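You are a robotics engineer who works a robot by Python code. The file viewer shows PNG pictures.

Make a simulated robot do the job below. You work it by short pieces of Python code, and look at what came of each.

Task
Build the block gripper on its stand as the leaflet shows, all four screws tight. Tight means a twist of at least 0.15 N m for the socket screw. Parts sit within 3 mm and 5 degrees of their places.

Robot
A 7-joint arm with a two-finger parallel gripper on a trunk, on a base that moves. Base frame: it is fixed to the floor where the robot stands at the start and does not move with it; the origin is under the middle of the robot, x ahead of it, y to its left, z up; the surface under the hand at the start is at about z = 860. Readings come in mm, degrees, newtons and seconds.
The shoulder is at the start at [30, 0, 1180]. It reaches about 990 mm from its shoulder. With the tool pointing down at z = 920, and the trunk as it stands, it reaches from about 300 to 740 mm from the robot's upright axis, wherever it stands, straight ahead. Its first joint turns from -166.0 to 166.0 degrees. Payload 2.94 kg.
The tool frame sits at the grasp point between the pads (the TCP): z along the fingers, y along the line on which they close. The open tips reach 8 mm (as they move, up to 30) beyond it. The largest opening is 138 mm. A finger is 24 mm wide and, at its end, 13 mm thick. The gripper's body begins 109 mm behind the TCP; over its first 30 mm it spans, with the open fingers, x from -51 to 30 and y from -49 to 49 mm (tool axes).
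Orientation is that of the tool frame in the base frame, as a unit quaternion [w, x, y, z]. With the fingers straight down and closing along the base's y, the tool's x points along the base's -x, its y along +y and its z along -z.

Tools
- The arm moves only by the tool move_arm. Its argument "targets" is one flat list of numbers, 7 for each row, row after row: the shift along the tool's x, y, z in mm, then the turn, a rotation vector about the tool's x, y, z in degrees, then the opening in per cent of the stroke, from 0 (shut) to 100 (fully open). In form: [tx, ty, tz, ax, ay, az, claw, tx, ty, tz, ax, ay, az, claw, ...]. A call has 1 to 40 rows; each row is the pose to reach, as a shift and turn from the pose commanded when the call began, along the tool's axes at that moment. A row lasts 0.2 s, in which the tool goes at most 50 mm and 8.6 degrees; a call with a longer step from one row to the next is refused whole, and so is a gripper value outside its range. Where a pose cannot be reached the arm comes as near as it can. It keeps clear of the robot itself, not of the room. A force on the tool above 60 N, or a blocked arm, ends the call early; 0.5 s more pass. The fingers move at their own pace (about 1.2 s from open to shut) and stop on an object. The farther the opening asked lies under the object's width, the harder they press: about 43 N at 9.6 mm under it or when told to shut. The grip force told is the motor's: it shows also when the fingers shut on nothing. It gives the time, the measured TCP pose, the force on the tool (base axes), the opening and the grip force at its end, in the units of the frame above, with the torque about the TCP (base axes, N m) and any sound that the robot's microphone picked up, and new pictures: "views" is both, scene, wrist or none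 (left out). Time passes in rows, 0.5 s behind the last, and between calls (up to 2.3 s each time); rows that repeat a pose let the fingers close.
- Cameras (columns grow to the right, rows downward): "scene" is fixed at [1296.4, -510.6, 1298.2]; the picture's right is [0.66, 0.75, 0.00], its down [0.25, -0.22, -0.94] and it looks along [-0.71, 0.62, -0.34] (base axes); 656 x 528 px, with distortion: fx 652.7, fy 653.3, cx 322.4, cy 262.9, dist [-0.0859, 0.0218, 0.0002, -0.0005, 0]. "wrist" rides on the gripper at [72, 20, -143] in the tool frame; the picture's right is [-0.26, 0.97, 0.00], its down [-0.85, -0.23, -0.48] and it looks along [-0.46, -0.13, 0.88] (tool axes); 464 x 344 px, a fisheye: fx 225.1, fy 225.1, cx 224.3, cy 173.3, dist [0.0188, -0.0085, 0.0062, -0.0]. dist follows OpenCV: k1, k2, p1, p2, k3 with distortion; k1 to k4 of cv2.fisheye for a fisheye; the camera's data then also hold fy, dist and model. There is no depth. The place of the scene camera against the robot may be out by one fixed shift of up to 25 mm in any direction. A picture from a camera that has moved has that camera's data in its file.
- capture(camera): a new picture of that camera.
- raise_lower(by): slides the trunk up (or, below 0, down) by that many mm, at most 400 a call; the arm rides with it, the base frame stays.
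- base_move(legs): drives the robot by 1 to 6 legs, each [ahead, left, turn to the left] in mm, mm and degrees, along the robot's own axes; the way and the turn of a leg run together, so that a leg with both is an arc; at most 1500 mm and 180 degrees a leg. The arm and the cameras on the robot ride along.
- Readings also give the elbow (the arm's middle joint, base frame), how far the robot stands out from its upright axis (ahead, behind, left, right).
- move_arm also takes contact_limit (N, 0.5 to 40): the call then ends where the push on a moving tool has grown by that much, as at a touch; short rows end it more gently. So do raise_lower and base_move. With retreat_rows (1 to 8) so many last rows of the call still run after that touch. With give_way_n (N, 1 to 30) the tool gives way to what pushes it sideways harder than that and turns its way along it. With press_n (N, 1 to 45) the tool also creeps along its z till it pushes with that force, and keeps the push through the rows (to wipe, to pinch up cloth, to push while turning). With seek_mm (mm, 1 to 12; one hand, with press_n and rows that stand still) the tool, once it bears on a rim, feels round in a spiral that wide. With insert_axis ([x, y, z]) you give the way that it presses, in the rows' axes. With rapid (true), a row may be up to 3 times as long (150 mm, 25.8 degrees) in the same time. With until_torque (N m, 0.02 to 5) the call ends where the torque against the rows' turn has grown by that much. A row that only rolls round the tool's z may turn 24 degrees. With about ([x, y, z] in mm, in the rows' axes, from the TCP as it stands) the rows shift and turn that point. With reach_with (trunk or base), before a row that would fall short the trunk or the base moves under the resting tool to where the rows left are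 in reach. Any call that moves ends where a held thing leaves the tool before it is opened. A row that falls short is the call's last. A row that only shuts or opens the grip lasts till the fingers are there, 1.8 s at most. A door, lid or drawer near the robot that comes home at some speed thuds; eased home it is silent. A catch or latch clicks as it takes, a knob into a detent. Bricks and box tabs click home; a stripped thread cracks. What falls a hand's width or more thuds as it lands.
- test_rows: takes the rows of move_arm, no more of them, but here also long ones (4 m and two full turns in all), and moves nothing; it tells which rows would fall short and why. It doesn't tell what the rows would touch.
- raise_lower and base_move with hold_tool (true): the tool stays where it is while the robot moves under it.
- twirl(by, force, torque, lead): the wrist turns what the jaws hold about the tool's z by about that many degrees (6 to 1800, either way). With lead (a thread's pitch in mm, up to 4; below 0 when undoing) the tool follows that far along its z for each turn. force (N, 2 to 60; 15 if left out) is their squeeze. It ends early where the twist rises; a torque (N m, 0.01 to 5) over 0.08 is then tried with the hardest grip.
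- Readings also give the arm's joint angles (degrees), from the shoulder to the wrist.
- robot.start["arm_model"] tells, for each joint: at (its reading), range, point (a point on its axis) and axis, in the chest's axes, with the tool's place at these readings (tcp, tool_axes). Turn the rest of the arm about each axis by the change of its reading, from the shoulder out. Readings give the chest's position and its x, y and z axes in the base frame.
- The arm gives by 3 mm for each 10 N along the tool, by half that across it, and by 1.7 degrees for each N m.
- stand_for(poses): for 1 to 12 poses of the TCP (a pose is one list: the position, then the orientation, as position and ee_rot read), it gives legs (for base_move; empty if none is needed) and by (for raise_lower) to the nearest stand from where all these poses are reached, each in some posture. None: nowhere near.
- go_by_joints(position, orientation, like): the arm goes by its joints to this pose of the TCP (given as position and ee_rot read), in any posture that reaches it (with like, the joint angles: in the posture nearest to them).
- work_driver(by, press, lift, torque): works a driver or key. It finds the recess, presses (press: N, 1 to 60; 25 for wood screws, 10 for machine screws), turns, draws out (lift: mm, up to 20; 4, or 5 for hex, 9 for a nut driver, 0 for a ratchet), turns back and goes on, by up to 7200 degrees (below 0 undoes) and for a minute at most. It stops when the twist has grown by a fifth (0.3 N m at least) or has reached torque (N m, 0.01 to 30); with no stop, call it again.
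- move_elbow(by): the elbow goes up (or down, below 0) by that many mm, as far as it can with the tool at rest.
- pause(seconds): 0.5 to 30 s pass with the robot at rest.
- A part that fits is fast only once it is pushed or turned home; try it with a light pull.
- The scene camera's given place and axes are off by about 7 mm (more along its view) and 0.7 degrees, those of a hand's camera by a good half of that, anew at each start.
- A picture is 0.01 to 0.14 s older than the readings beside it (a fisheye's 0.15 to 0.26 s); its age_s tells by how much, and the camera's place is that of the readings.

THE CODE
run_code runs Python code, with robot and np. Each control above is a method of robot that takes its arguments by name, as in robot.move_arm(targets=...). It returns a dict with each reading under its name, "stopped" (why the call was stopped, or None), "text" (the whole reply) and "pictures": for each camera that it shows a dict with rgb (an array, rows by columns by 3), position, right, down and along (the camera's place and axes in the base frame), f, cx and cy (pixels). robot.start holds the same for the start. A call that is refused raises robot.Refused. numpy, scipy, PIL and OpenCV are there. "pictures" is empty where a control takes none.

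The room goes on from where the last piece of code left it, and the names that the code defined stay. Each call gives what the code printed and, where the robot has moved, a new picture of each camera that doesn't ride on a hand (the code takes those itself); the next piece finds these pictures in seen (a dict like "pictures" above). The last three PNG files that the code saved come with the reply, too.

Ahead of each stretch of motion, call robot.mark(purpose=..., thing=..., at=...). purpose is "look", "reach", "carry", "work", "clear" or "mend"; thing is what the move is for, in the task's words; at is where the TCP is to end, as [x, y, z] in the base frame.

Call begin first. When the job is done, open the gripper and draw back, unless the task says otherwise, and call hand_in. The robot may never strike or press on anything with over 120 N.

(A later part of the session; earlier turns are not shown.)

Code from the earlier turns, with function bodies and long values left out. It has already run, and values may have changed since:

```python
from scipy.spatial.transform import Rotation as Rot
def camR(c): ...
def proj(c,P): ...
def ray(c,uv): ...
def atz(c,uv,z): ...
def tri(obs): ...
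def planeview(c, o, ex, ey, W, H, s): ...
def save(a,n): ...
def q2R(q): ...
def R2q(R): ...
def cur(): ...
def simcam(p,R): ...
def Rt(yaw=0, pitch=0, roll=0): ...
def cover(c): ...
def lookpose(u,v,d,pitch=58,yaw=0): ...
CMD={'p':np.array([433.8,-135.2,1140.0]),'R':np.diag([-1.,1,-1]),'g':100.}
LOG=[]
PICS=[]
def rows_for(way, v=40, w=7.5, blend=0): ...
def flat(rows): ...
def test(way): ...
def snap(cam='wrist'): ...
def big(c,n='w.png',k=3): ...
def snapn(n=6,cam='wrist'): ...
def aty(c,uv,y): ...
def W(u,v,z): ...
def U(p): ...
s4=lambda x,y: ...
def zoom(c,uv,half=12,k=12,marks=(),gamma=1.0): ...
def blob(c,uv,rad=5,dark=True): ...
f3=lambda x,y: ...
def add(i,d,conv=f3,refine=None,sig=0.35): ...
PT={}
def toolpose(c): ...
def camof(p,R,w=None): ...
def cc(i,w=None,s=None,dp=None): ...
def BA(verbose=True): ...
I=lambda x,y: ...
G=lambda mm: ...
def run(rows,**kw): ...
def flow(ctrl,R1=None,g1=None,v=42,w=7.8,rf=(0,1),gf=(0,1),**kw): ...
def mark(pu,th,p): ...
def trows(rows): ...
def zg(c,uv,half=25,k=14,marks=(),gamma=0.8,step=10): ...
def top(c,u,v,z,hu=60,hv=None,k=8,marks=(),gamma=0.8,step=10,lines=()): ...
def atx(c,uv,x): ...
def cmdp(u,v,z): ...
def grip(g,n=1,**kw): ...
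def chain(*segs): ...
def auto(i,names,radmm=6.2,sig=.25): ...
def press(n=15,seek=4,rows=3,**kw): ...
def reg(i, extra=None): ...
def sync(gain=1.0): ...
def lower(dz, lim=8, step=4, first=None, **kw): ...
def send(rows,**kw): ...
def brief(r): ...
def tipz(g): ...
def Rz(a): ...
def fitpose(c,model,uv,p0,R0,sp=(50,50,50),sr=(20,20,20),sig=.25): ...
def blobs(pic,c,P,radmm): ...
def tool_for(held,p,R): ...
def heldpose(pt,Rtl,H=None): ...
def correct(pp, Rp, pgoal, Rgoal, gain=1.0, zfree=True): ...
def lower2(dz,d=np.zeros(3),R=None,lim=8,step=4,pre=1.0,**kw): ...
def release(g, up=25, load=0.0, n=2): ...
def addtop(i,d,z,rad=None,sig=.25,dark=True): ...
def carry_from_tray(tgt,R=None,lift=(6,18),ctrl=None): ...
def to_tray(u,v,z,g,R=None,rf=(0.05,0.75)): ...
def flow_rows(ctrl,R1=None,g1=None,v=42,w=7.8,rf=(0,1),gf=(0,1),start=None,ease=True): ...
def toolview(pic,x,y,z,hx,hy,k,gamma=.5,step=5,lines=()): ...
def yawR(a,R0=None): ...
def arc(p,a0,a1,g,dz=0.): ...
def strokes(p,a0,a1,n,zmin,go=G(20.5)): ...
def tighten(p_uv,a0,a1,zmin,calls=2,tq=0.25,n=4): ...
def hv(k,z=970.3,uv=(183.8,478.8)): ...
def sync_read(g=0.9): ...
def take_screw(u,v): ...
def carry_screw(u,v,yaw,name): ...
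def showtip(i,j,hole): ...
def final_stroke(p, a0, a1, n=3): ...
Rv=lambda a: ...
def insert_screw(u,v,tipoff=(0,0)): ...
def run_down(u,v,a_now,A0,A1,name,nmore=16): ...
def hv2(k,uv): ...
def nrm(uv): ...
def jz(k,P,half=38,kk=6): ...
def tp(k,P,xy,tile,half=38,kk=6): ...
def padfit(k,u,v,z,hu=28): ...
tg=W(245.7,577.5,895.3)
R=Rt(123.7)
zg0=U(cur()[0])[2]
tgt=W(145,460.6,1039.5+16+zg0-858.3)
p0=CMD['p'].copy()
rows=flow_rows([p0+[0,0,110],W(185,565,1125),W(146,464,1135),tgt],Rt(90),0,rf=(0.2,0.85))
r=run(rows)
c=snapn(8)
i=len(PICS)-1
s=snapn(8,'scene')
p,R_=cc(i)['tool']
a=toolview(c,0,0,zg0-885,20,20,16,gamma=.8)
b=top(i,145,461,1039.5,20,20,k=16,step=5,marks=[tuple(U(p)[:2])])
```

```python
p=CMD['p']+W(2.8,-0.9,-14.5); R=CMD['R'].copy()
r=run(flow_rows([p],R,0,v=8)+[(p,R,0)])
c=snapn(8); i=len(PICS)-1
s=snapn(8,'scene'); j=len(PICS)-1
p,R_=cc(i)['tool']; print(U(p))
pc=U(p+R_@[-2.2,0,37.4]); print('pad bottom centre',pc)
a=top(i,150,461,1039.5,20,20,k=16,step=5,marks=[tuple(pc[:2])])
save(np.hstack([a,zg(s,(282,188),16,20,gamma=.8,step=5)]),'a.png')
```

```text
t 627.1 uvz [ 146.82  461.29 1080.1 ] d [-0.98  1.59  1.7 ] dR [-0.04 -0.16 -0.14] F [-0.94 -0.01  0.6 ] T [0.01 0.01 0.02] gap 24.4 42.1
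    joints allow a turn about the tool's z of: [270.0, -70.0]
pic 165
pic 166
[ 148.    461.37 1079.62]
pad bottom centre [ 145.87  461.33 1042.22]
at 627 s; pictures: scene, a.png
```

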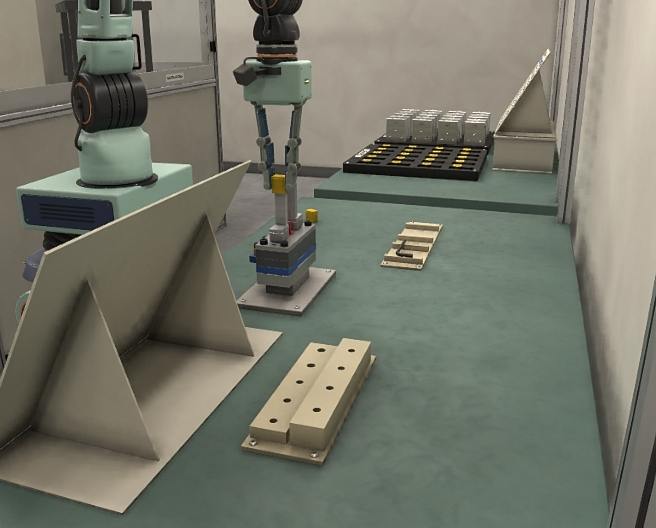

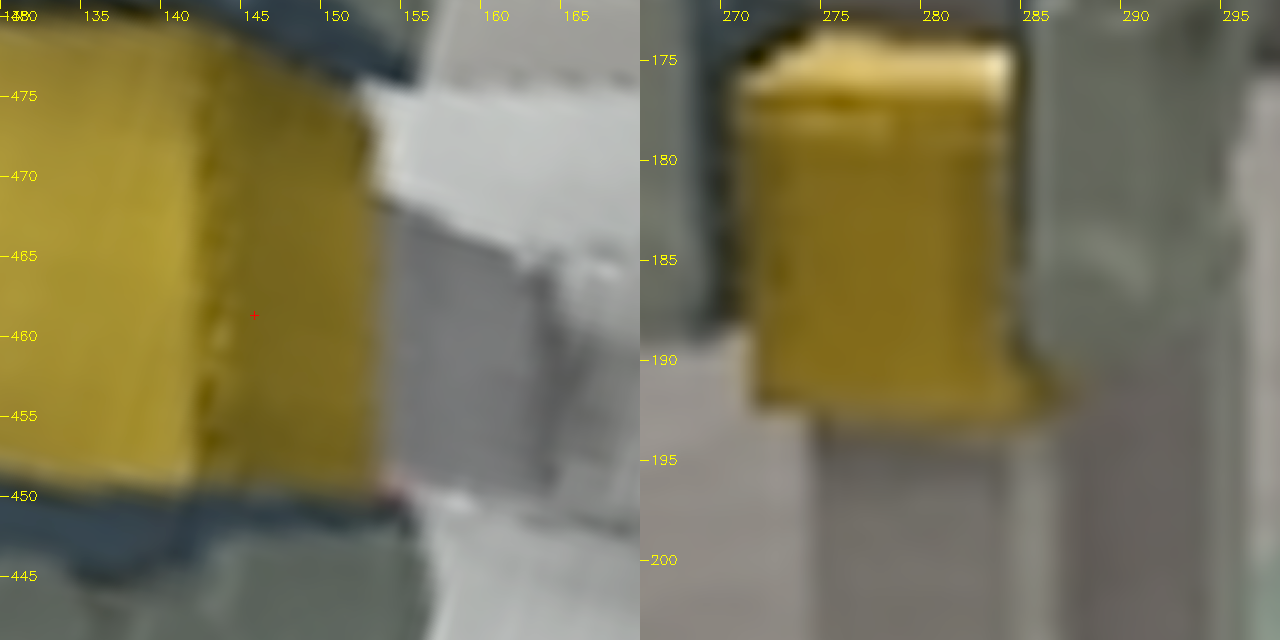

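```python
for k in (163,165):
    ck=cc(k)
    for n in ('SA','SB'):
        uv=proj(ck,PT[n]-[0,0,3]); b=blob(PICS[k],uv,7.5); print(k,n,U(atz(ck,b,967)).round(2),end=' ')
    print()
save(np.hstack([top(k,165,461,984.5,25,25,k=13,step=5) for k in (163,165)]),'a.png')
```

```text
163 SA [183.2  443.59 967.  ] 163 SB [183.19 479.26 967.  ] 
165 SA [183.42 444.04 967.  ] 165 SB [183.47 479.71 967.  ]
at 627 s; pictures: a.png
```

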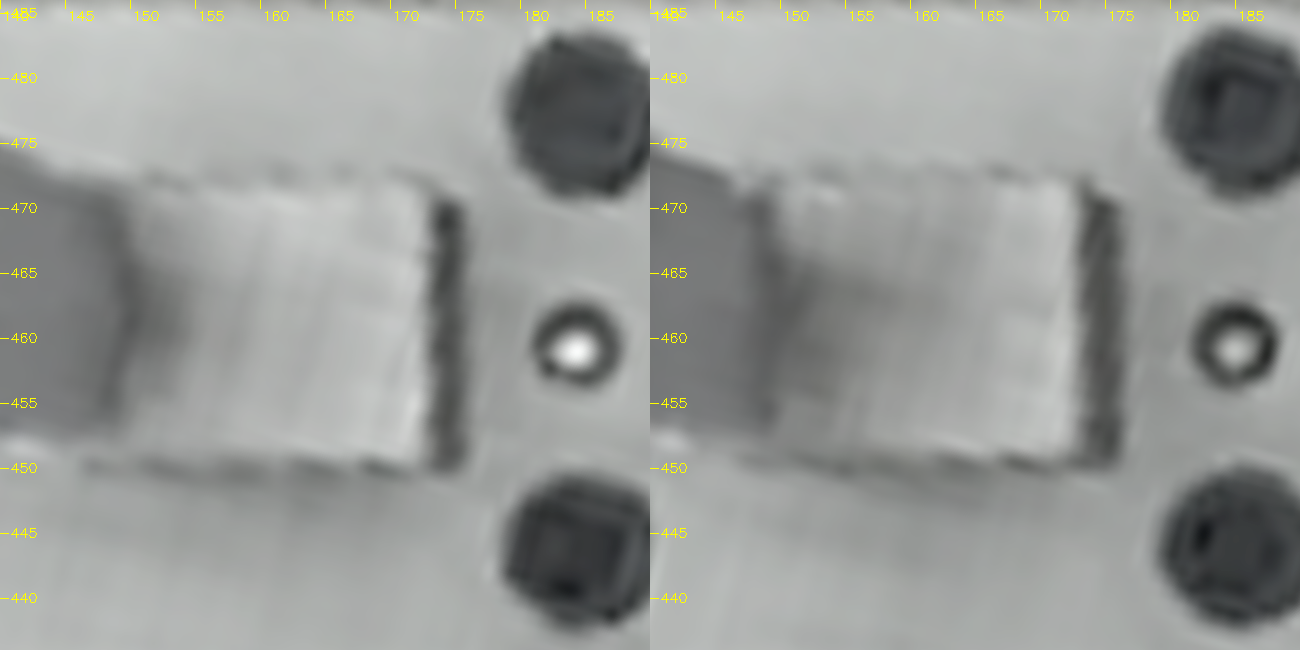

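```python
mark('work','yellow pad 1',W(147,461,1053))
p=CMD['p']+W(-1.0,0,0)
r=send([(p,R,0)]*14,press_n=13)
print('pad bottom',U(cur()[0])[2]-37.4)
```

```text
t 630.3 uvz [ 147.46  461.37 1055.2 ] d [0.66 1.67 0.  ] dR [ 0.16 -0.04 -0.19] F [-0.5  -1.22 13.4 ] T [-0.05  0.07 -0.03] gap 24.4 42.9
    mean force: [-0.33, 0.04, 7.4] / joints allow a turn about the tool's z of: [270.0, -80.0]
pad bottom 1017.8000000000001
at 630 s; pictures: scene
```

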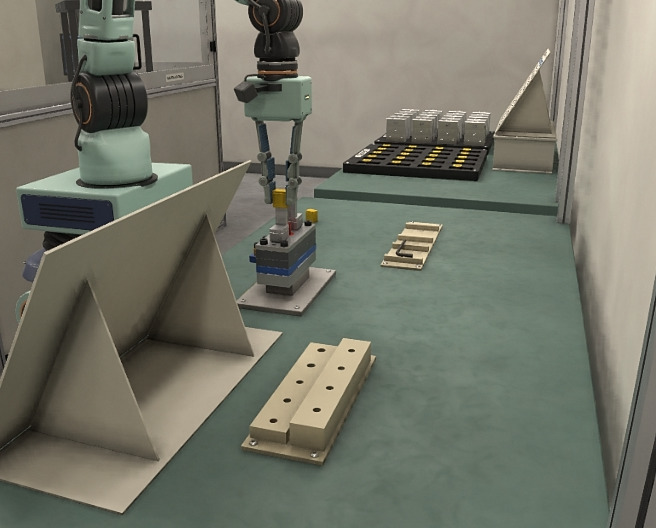

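```python
r=send([(CMD['p'].copy(),R,0)]*6,press_n=24)
print('pad bottom',U(cur()[0])[2]-37.4)
s=snapn(8,'scene'); j=len(PICS)-1
save(zg(s,(282,205),24,16,gamma=.8,step=5),'s.png')
```

```text
t 631.8 uvz [ 147.46  461.37 1055.1 ] d [0.66 1.67 0.  ] dR [ 0.21 -0.14 -0.19] F [-0.81  0.02 27.  ] T [-0.08  0.04  0.04] gap 24.4 42.9
    mean force: [-0.71, 0.12, 22.15] / joints allow a turn about the tool's z of: [270.0, -80.0]
pad bottom 1017.6999999999999
pic 167
at 632 s; pictures: scene, s.png
```

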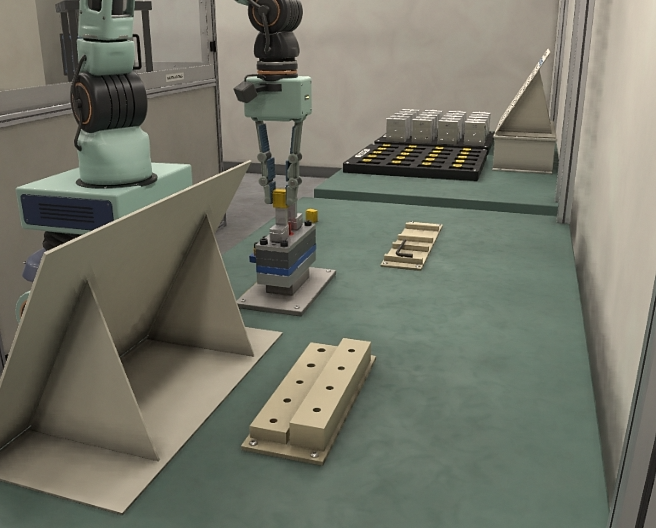

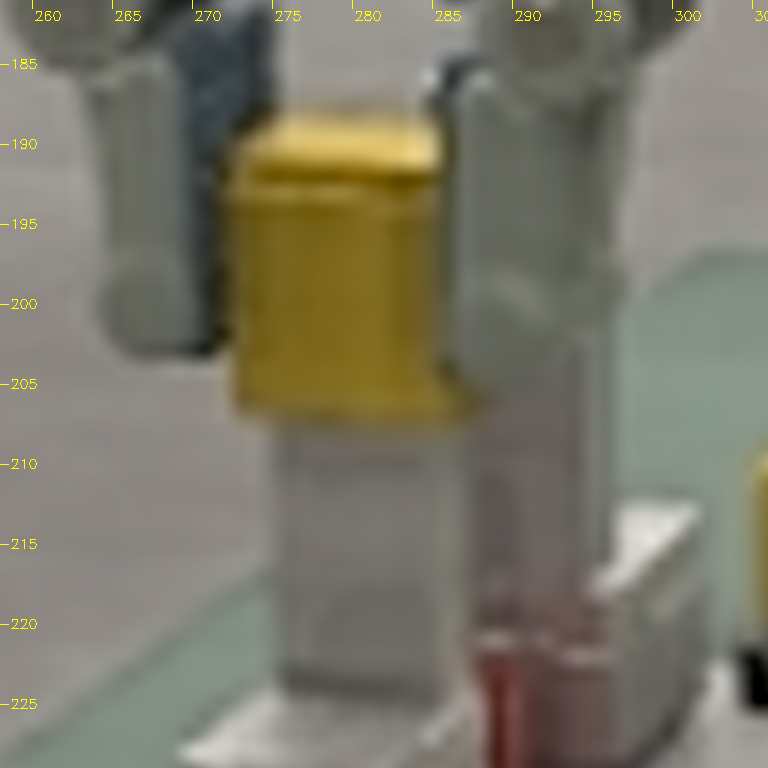

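```python
p0=CMD['p'].copy(); CMD['p']=p0-[0,0,8.1]
r=send([(p0+[0,0,dz],R,0) for dz in (-4,0,2,2,2)])
```

```text
t 632.9 uvz [ 147.56  460.96 1055.5 ] d [ 0.76  1.26 -1.6 ] dR [-0.04 -0.16 -0.14] F [0.02 0.22 0.2 ] T [ 0.05 -0.02  0.01] gap 24.4 42.9
    mean force: [0.63, 0.12, -0.19] / joints allow a turn about the tool's z of: [270.0, -80.0]
at 633 s; pictures: scene
```

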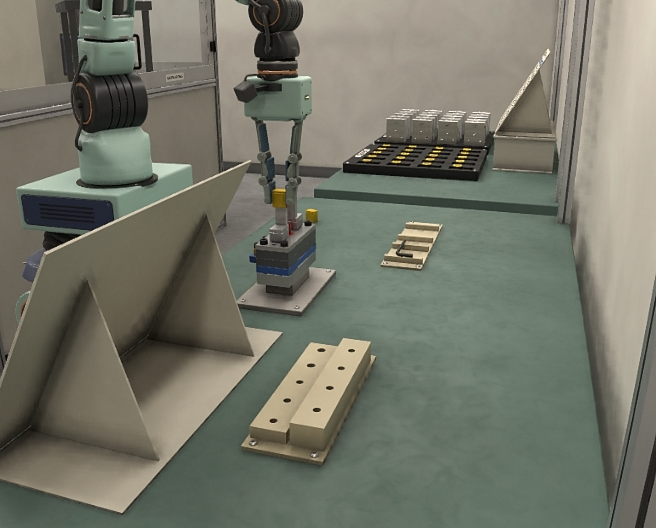

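```python
p1=CMD['p'].copy()
r=send([(p1+[0,0,dz],R,0) for dz in (2.5,2.5,2.5)])
```

```text
t 633.6 uvz [ 148.17  459.66 1057.8 ] d [ 1.37 -0.04 -1.8 ] dR [-0.1  -0.06 -0.14] F [-0.16 -1.42 -0.1 ] T [-0.02  0.02 -0.01] gap 24.4 42.8
    mean force: [-0.05, 0.56, -0.08] / joints allow a turn about the tool's z of: [270.0, -80.0]
at 634 s; pictures: scene
```

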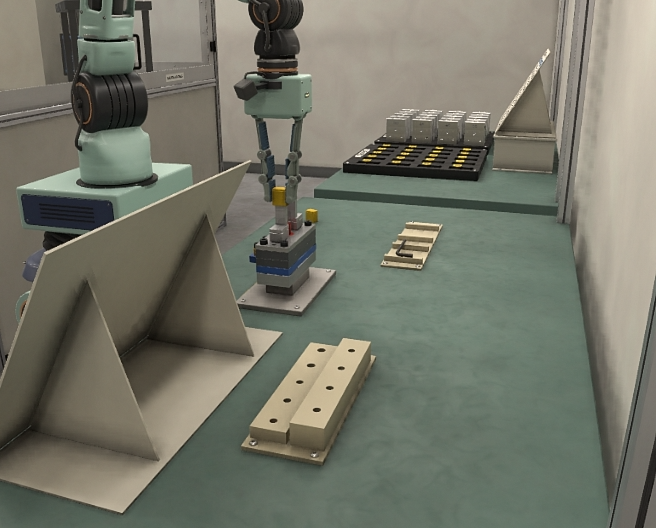

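```python
for k,(cm,rr) in enumerate(LOG):
    f=rr.get('force',[0,0,0])
    if rr.get('heard') or f[2]>5 and rr['clock']<170: print(k,rr['clock'],U(np.array(rr['position'])).round(1),'Fz',f[2],'gap',rr['finger_gap'],rr.get('heard'))
c=cc(4); 
a=zg(PICS[4],f3(420,50),34,10,gamma=0.7); b=zg(PICS[3],f3(1150,80),34,10,gamma=0.7)
save(np.hstack([a,b]),'a.png')
save(np.hstack([zg(PICS[3],f3(860,190),26,13,gamma=0.7),zg(PICS[4],f3(325,240),26,13,gamma=0.7)]),'b.png')
```

```text
13 38.2 [152.9 473.8 952.8] Fz 14.4 gap 9.0 None
19 53.7 [123.9 445.5 944.6] Fz 8.4 gap 88.9 None
25 66.7 [101.8 412.  955.6] Fz 11.7 gap 14.1 snap
31 79.2 [139.7 413.9 956.9] Fz 9.5 gap 14.1 snap
41 102.8 [124.  459.1 971.3] Fz 11.1 gap 11.3 None
46 113.5 [122.6 461.7 971.6] Fz 7.8 gap 21.4 None
51 124.7 [163.4 462.5 984.8] Fz 6.6 gap 18.1 None
56 138.4 [ 82.1 461.6 985.6] Fz 6.3 gap 17.9 None
69 168.0 [123.4 461.7 995.3] Fz 10.7 gap 13.8 snap
201 599.7 [  84.2  459.8 1003.2] Fz 11.4 gap 21.9 snap
209 615.9 [ 154.5  460.  1005.3] Fz 13.9 gap 21.8 snap
at 634 s; pictures: a.png, b.png
```

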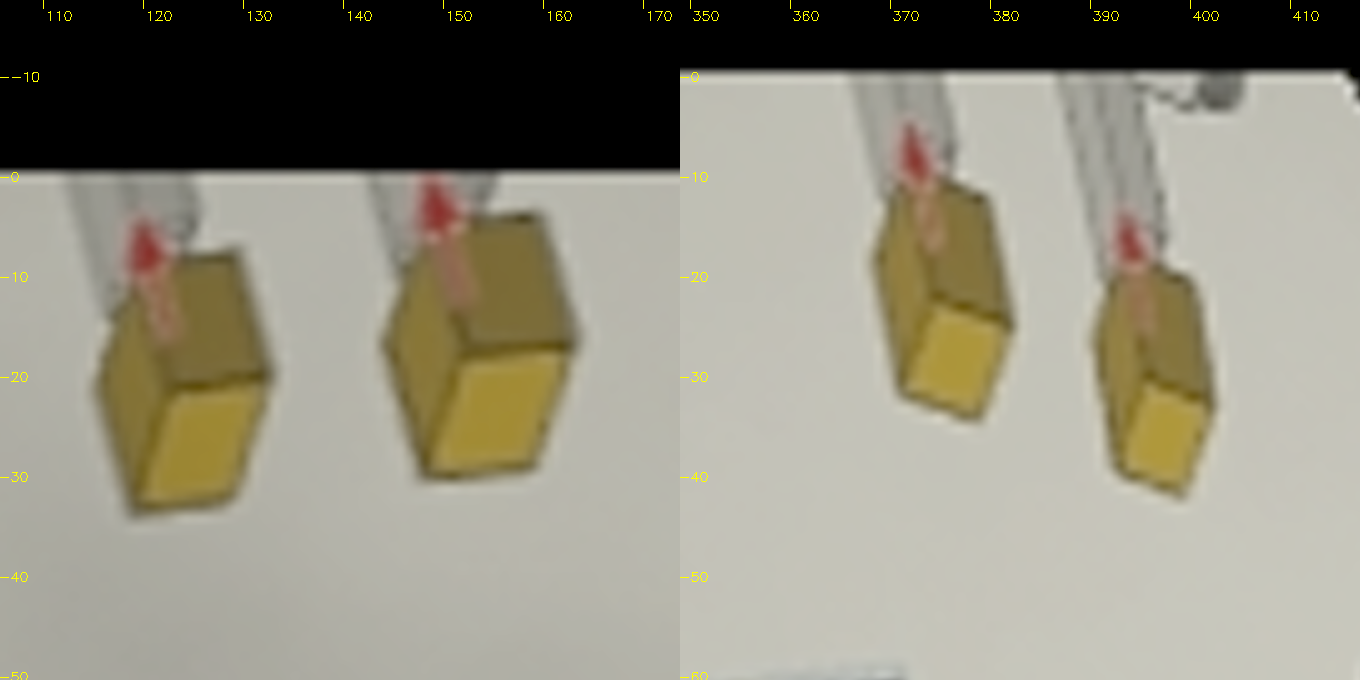

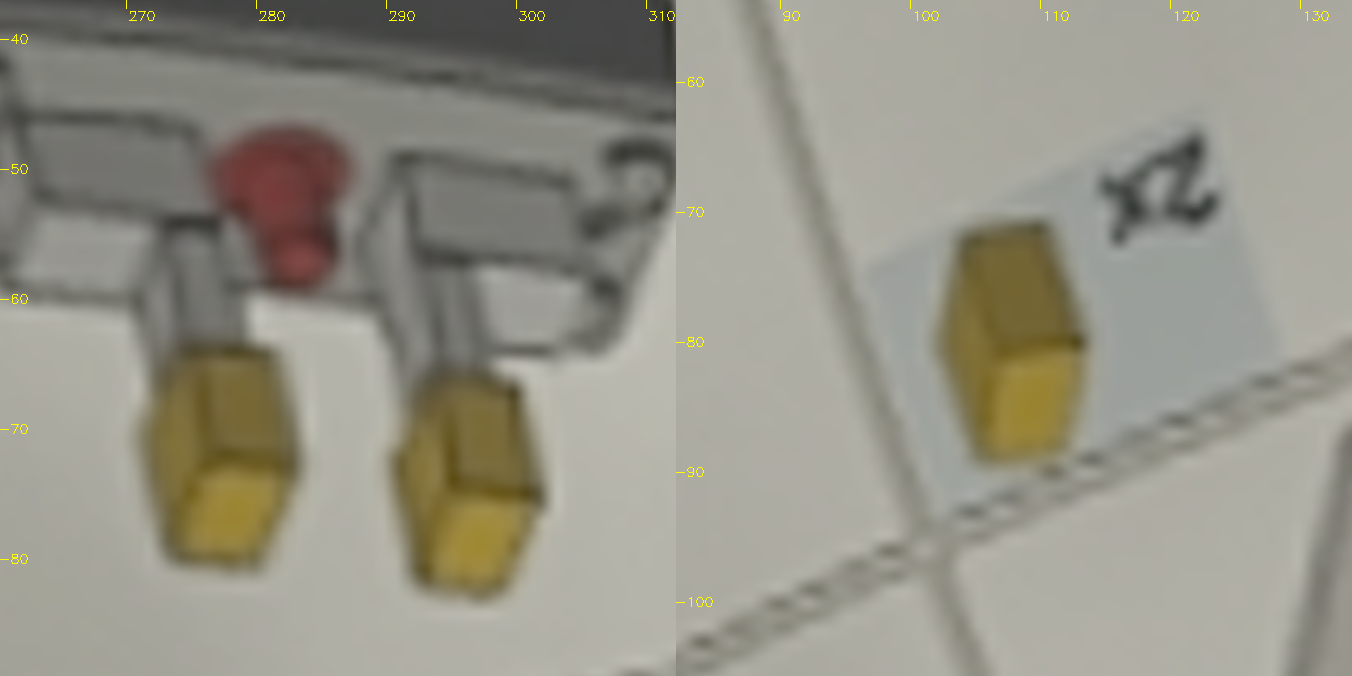

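```python
p=CMD['p']+W(-1.2,1.0,0)
r=send([(p,R,0)]*7,press_n=16)
print('pad bottom',U(cur()[0])[2]-37.4)
```

```text
t 635.2 uvz [ 147.36  462.95 1055.6 ] d [1.76 2.25 0.  ] dR [-0.04 -0.16 -0.14] F [-0.75 -2.   17.4 ] T [-0.19  0.04 -0.01] gap 24.4 42.6
    mean force: [-2.45, -0.49, 15.61] / joints allow a turn about the tool's z of: [270.0, -80.0]
pad bottom 1018.1999999999999
at 635 s; pictures: scene
```

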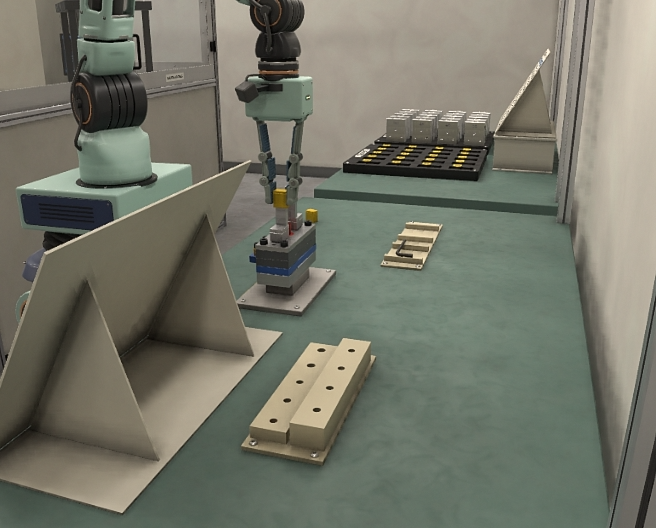

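```python
p0=CMD['p'].copy(); CMD['p']=p0-[0,0,5.6]
p=p0+W(-0.3,-1.6,-0.4)
r=send([(p0+[0,0,-0.4],R,0),(p,R,0),(p,R,0)])
```

```text
t 635.9 uvz [ 145.64  460.49 1055.1 ] d [ 0.34  1.39 -0.1 ] dR [-0.04 -0.16 -0.14] F [0.31 0.51 3.4 ] T [-0.01 -0.    0.  ] gap 24.4 42.7
    joints allow a turn about the tool's z of: [270.0, -80.0]
at 636 s; pictures: scene
```

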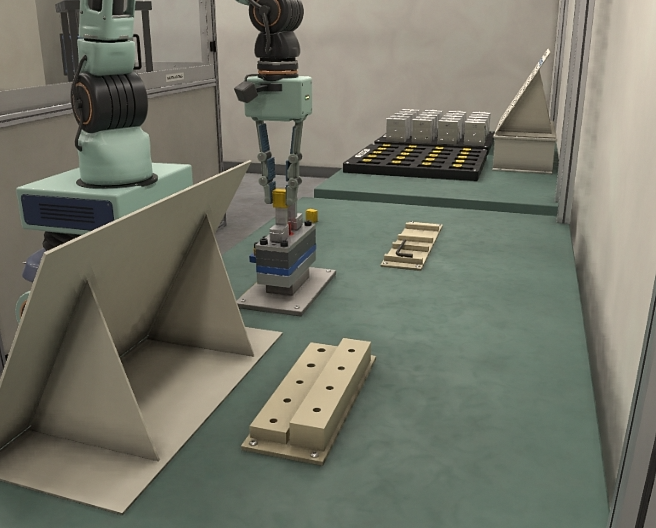

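```python
c=snapn(8); i=len(PICS)-1; ck=cc(i)
sc=[U(atz(ck,blob(c,proj(ck,PT[n]-[0,0,3]),8.5),967))[:2] for n in ('SA','SB')]; off=np.mean(sc,0)-[183.75,460.75]; print('frame offset',off)
p,R_=ck['tool']; print('pad centre',U(p+R_@[-2.2,0,24])[:2]-off)
save(np.hstack([top(i,165,461,984.5,25,25,k=13,step=5),top(i,170,461,962.1,25,25,k=13,step=5)]),'a.png')
```

```text
pic 168
frame offset [ 0.02 -1.17]
pad centre [144.8  461.54]
at 636 s; pictures: a.png
```

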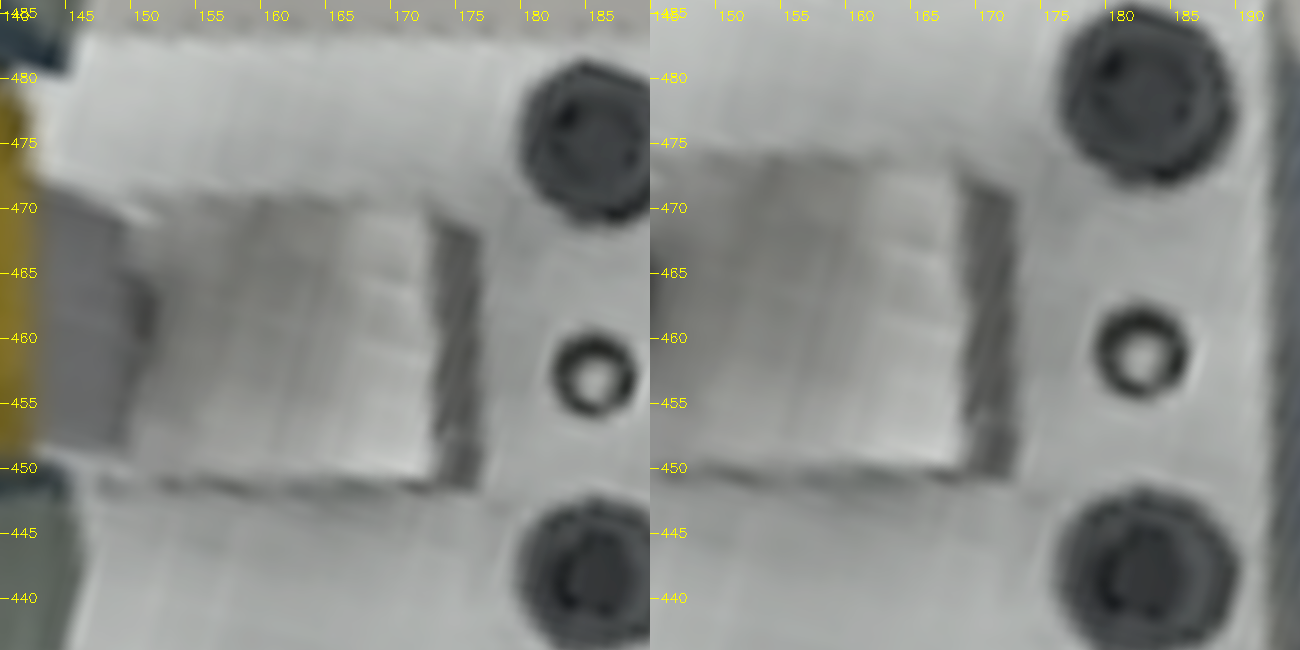

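```python
mark('clear','yellow pad 1',CMD['p']+[0,0,32])
r=run(release(G(36),32,0))
c=snapn(6); big(c,'a.png')
sync_read(0.7)
tg=W(-302.6,364.7,925)
mark('reach','yellow pad 2',W(-302.6,364.7,895.5))
rows=flow_rows([CMD['p']+W(-30,0,30),W(-200,400,1110),W(-302.6,364.7,1010),tg],Rt(68),G(36),rf=(0.2,0.85))
print([tuple(int(x) for x in U(x[0])) for x in rows]); trows(rows)
r=run(rows)
c=snapn(8); i=len(PICS)-1; big(c)
print(padfit(i,-302.6,364.7,885), U(cc(i)['tool'][0]))
```

```text
t 637.2 uvz [ 144.59  459.72 1087.5 ] d [-0.71  0.62  0.3 ] dR [-0.04 -0.16 -0.14] F [-0.59 -1.16  0.3 ] T [-0.    0.01  0.02] gap 35.9 0.0
    joints allow a turn about the tool's z of: [260.0, -70.0]
pic 169
[(125, 457, 1095), (86, 451, 1100), (48, 444, 1100), (9, 437, 1099), (-28, 429, 1095), (-66, 421, 1089), (-103, 413, 1081), (-140, 405, 1071), (-176, 397, 1058), (-211, 389, 1042), (-244, 380, 1021), (-272, 373, 996), (-294, 367, 964), (-301, 365, 941), (-302, 364, 929), (-302, 364, 925), (-302, 364, 925)]
every row is in reach
t 640.8 uvz [-302.56  367.28  922.8 ] d [ 0.04  2.58 -2.2 ] dR [-0.22 -0.07 -0.29] F [ 0.52  0.27 -0.1 ] T [ 0.   -0.01 -0.02] gap 35.9 0.0
    joints allow a turn about the tool's z of: [230.0, -210.0]
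pic 170
[-303.5  364.2   24.2   17.1   68.1] [-302.72  367.69  922.98]
at 641 s; pictures: scene, a.png, w.png
```

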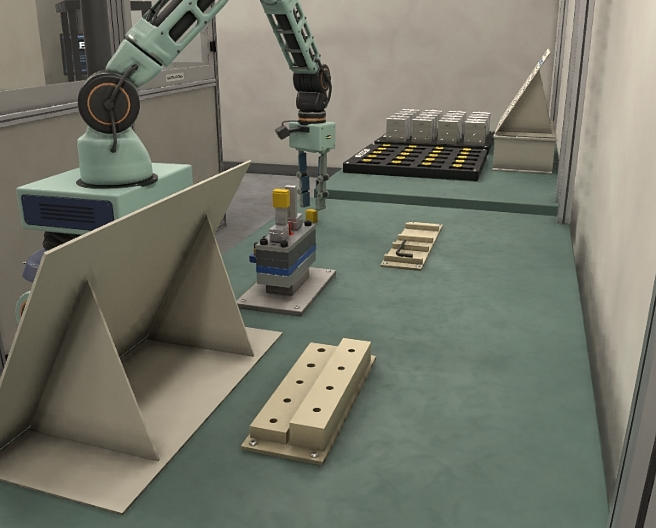

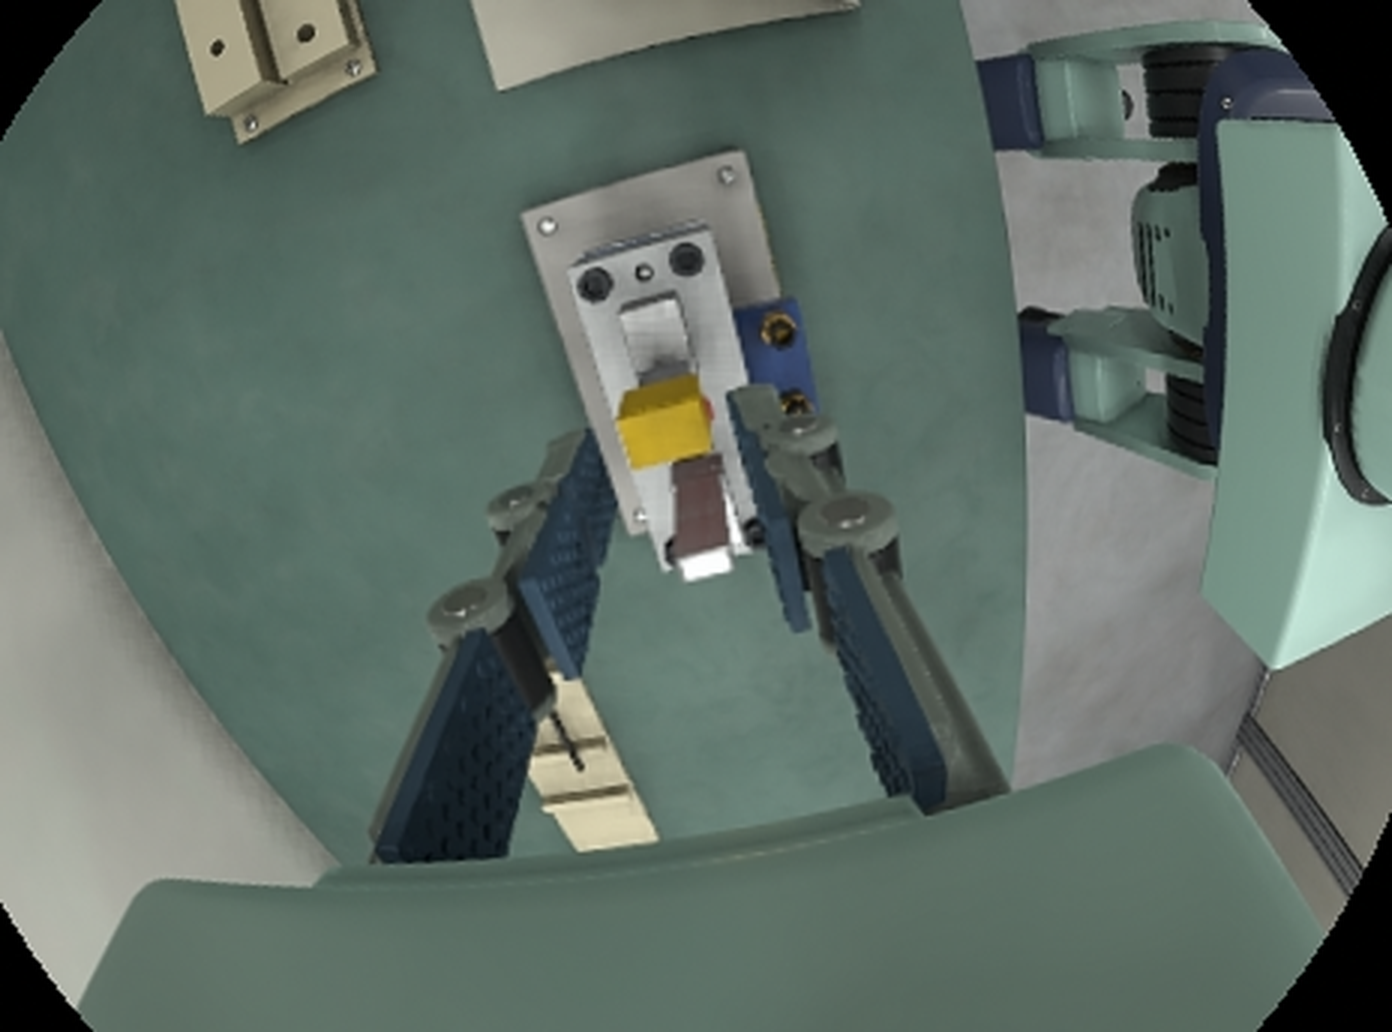

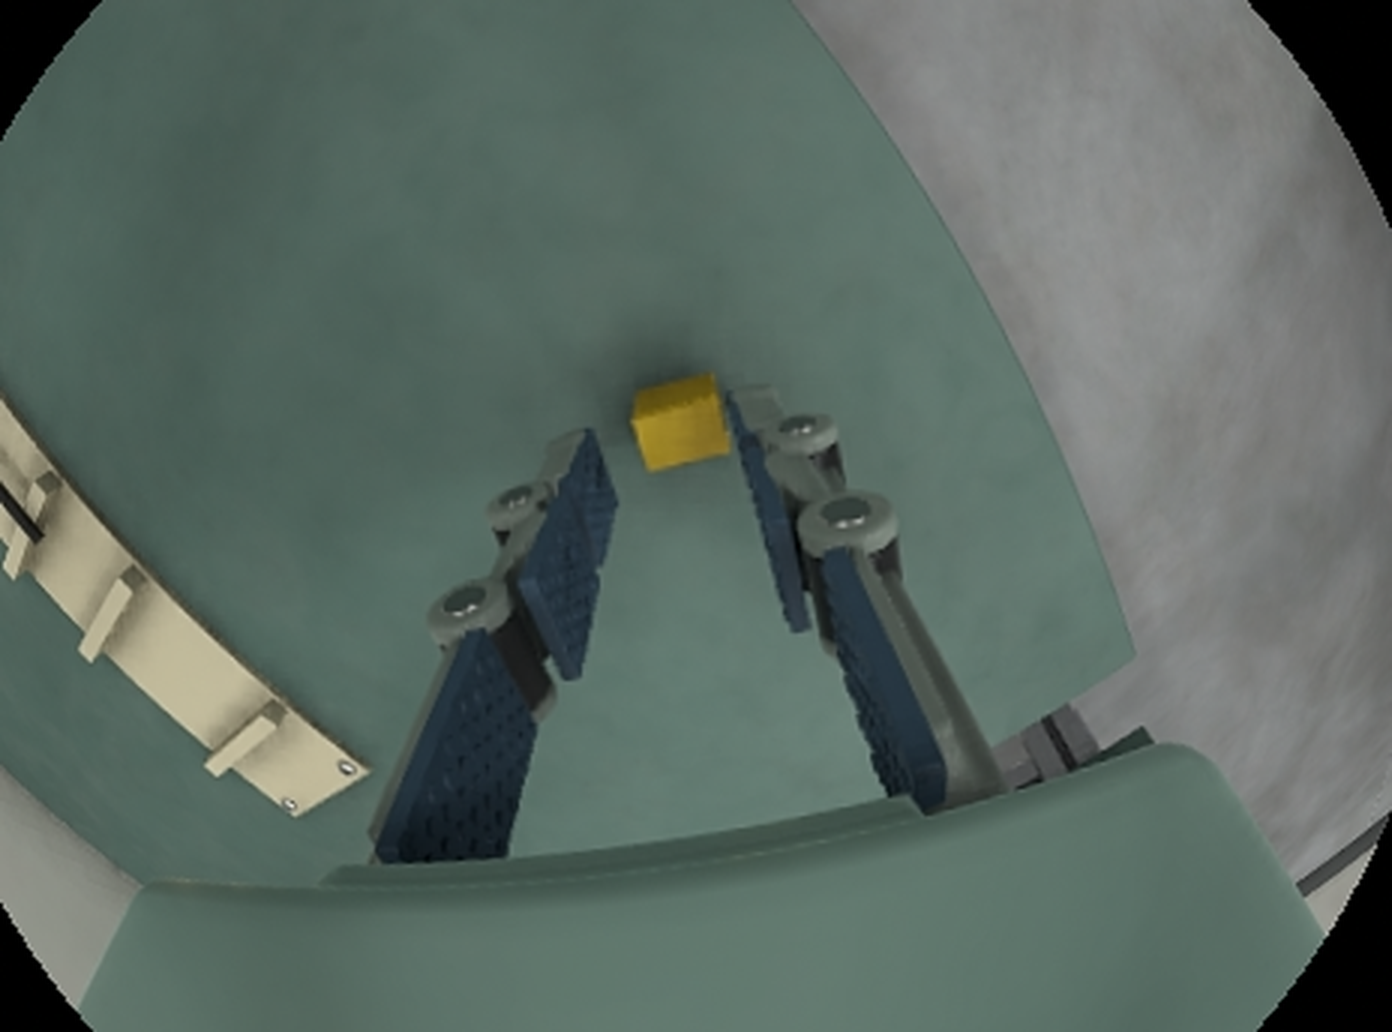

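```python
sync_read(0.7)
tg=W(-303.2,364.3,895.3); R=Rt(68.1)
r=run(flow_rows([tg],R,G(34),v=14,ease=False)+[(tg,R,G(34)),(tg,R,0)])
assert 22<r['finger_gap']<27
zg0=U(cur()[0])[2]; print('pad bottom at tool z',zg0-858.3)
mark('carry','yellow pad 2',W(99.3,460.8,1055))
tgt=W(99.3,460.8,1040+16+zg0-858.3); p0=CMD['p'].copy()
rows=flow_rows([p0+[0,0,120],W(-100,420,1130),W(96,460.8,1140),tgt],Rt(90),0,rf=(0.2,0.8))
print([tuple(int(x) for x in U(x[0])) for x in rows])
r=run(rows)
c=snapn(8); i=len(PICS)-1; big(c)
s=snapn(8,'scene'); j=len(PICS)-1
p,R_=cc(i)['tool']; print(U(p))
a=toolview(c,0,0,zg0-885,20,20,16,gamma=.8); b=top(i,100,461,1040,20,20,k=16,step=5,marks=[tuple(U(p)[:2])])
save(np.hstack([a,b]),'a.png')
save(np.hstack([top(i,172,461,962.1,25,30,k=12,step=5,marks=[(183.75,460.8,3)]),zg(s,(288,179),18,20,gamma=.8,step=5)]),'b.png')
```

```text
t 642.4 uvz [-302.46  363.59  894.3 ] d [ 0.74 -0.71 -1.  ] dR [-0.29 -0.22 -0.31] F [ 0.08 -0.63 -0.2 ] T [ 0.01 -0.02  0.  ] gap 24.9 42.8
    mean force: [-0.19, -0.11, -0.41] / joints allow a turn about the tool's z of: [230.0, -210.0]
pad bottom at tool z 36.0
[(-300, 365, 917), (-285, 369, 955), (-260, 375, 987), (-231, 383, 1015), (-198, 391, 1038), (-163, 400, 1059), (-127, 409, 1076), (-90, 418, 1090), (-52, 427, 1102), (-12, 436, 1111), (26, 445, 1115), (66, 454, 1113), (90, 459, 1105), (98, 460, 1096), (99, 460, 1092), (99, 460, 1092)]
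t 646.2 uvz [  99.5  459.8 1092. ] d [ 0.2 -1.   0. ] dR [ 0.16 -0.04 -0.29] F [-0.43 -0.32 -0.3 ] T [-0.05  0.04 -0.06] gap 24.9 43.2
    joints allow a turn about the tool's z of: [260.0, -80.0]
pic 171
pic 172
[  99.32  460.2  1092.19]
at 646 s; pictures: scene, w.png, a.png, b.png
```

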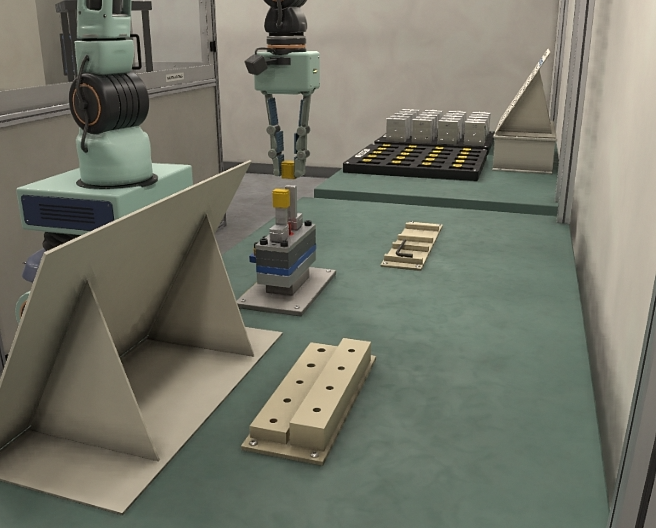

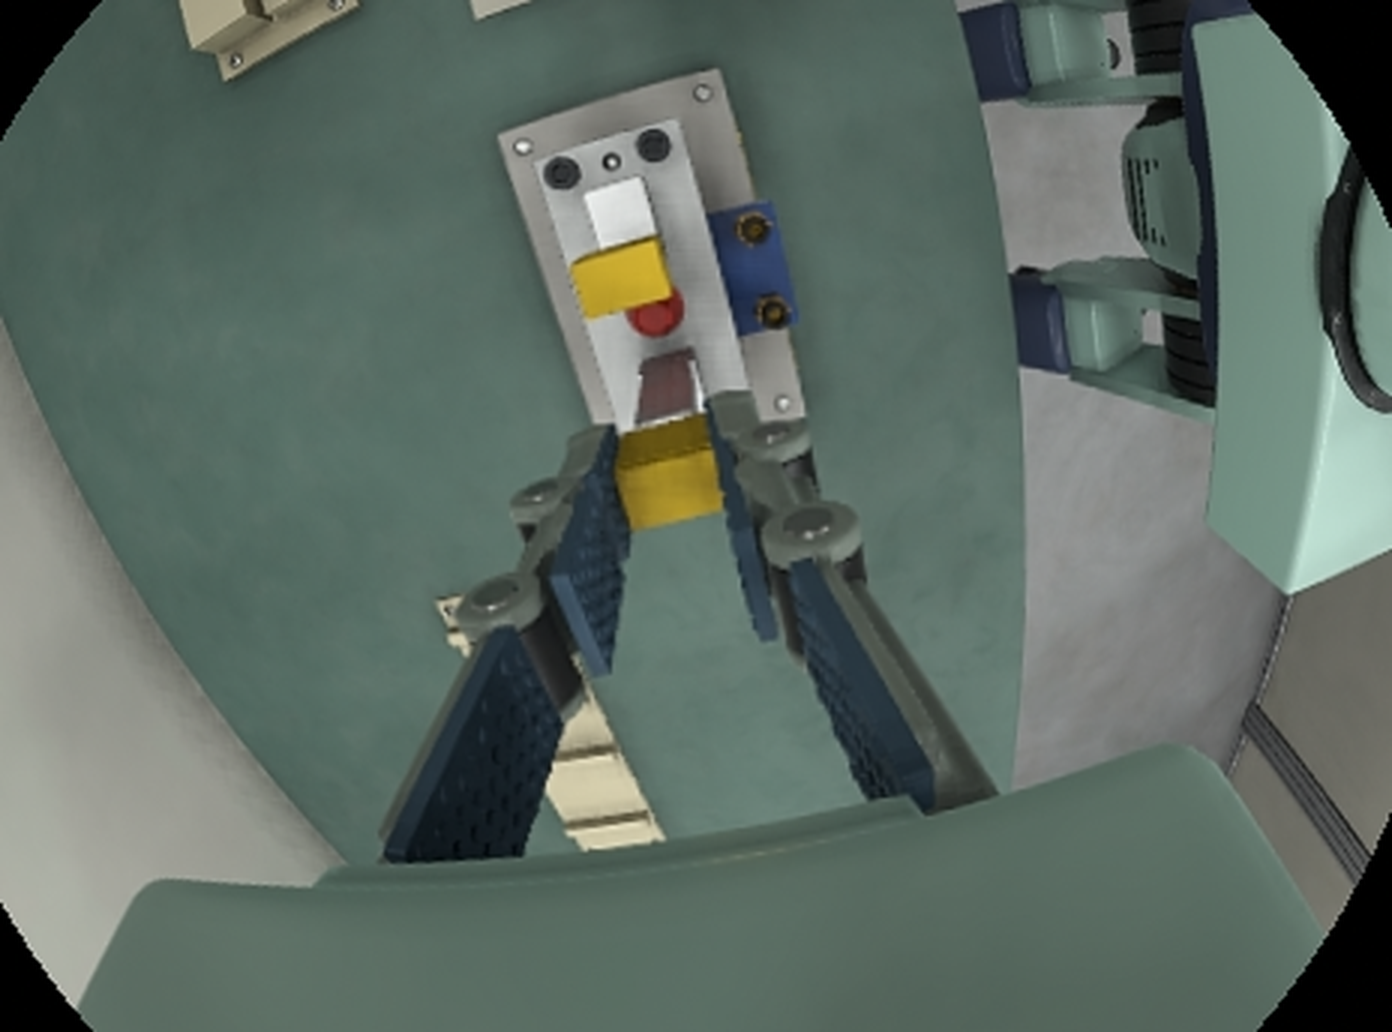

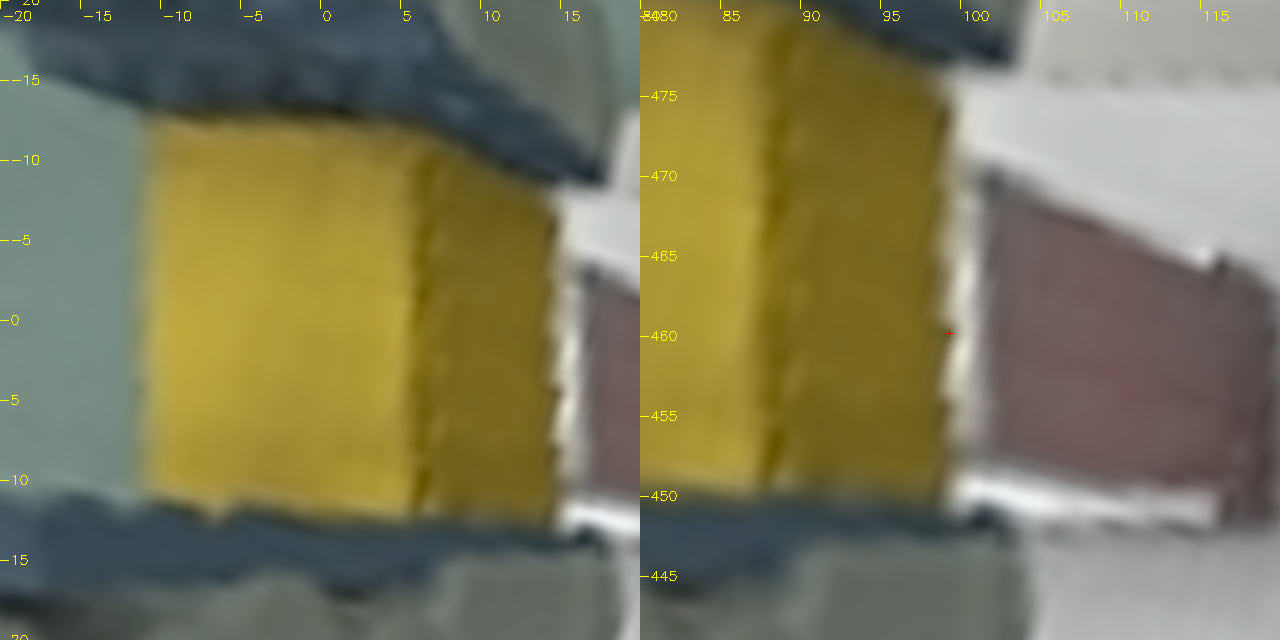

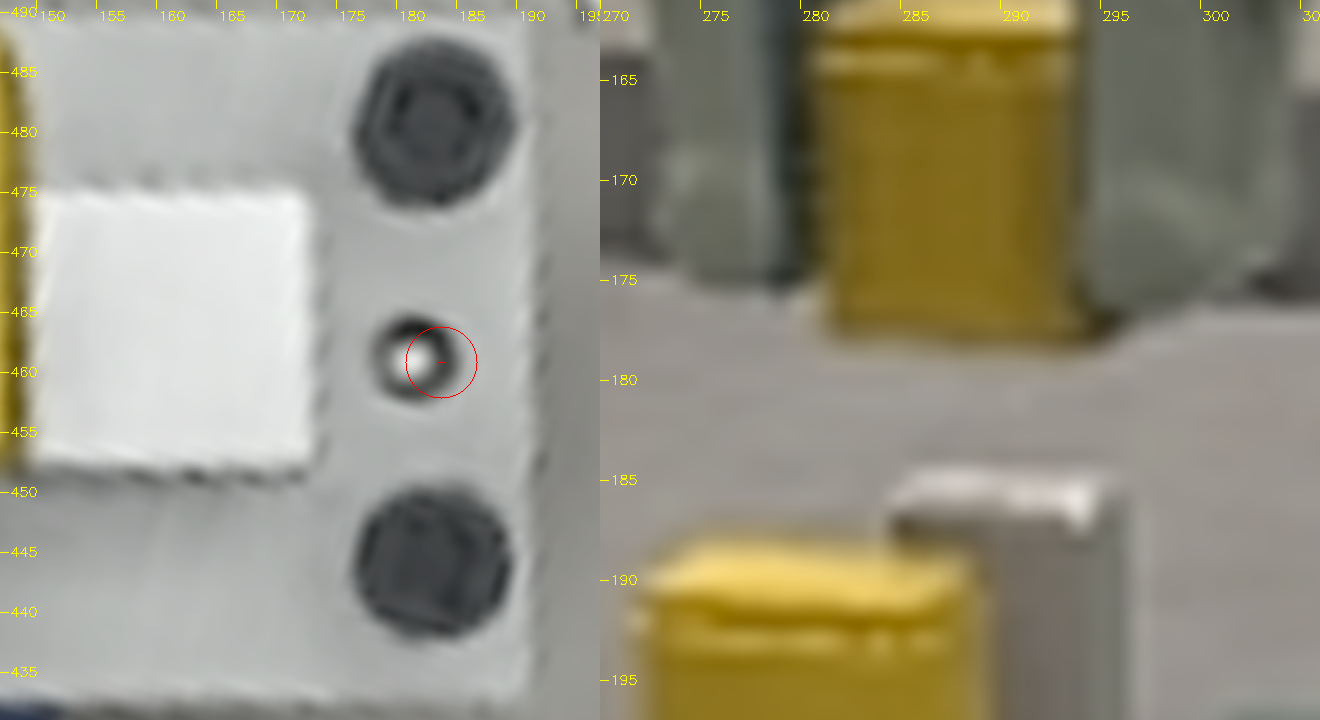

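```python
R=CMD['R'].copy(); want=U(cur()[0])[:2]+[0.2,1.2]
p=CMD['p']+W(0.2,1.2,-13)
r=run(flow_rows([p],R,0,v=8))
pa=U(cur()[0]); d=want-pa[:2]; print('left over',d)
mark('work','yellow pad 2',W(want[0],want[1],1054))
p=CMD['p']+W(0.7*d[0],0.7*d[1],0)
r=send([(p,R,0)]*14,press_n=14)
print('pad bottom',U(cur()[0])[2]-zg0+858.3)
c=snapn(8); i=len(PICS)-1; ck=cc(i); big(c)
s=snapn(8,'scene'); save(zg(s,(285,200),24,16,gamma=.8,step=5),'s.png')
```

```text
t 647.5 uvz [  99.22  461.84 1079.6 ] d [-0.28 -0.16  0.6 ] dR [ 0.16 -0.04 -0.29] F [ 0.6   0.22 -0.2 ] T [ 0.02 -0.02 -0.02] gap 24.9 43.2
    joints allow a turn about the tool's z of: [260.0, -80.0]
left over [ 0.48 -0.84]
t 650.5 uvz [  99.69  461.09 1053.7 ] d [-0.14 -0.32  0.  ] dR [ 0.26  0.01 -0.29] F [ 0.39 -0.7  12.8 ] T [-0.06  0.02  0.  ] gap 24.9 42.6
    mean force: [-0.47, -0.18, 8.13] / joints allow a turn about the tool's z of: [260.0, -80.0]
pad bottom 1017.7
pic 173
pic 174
at 651 s; pictures: scene, w.png, s.png
```

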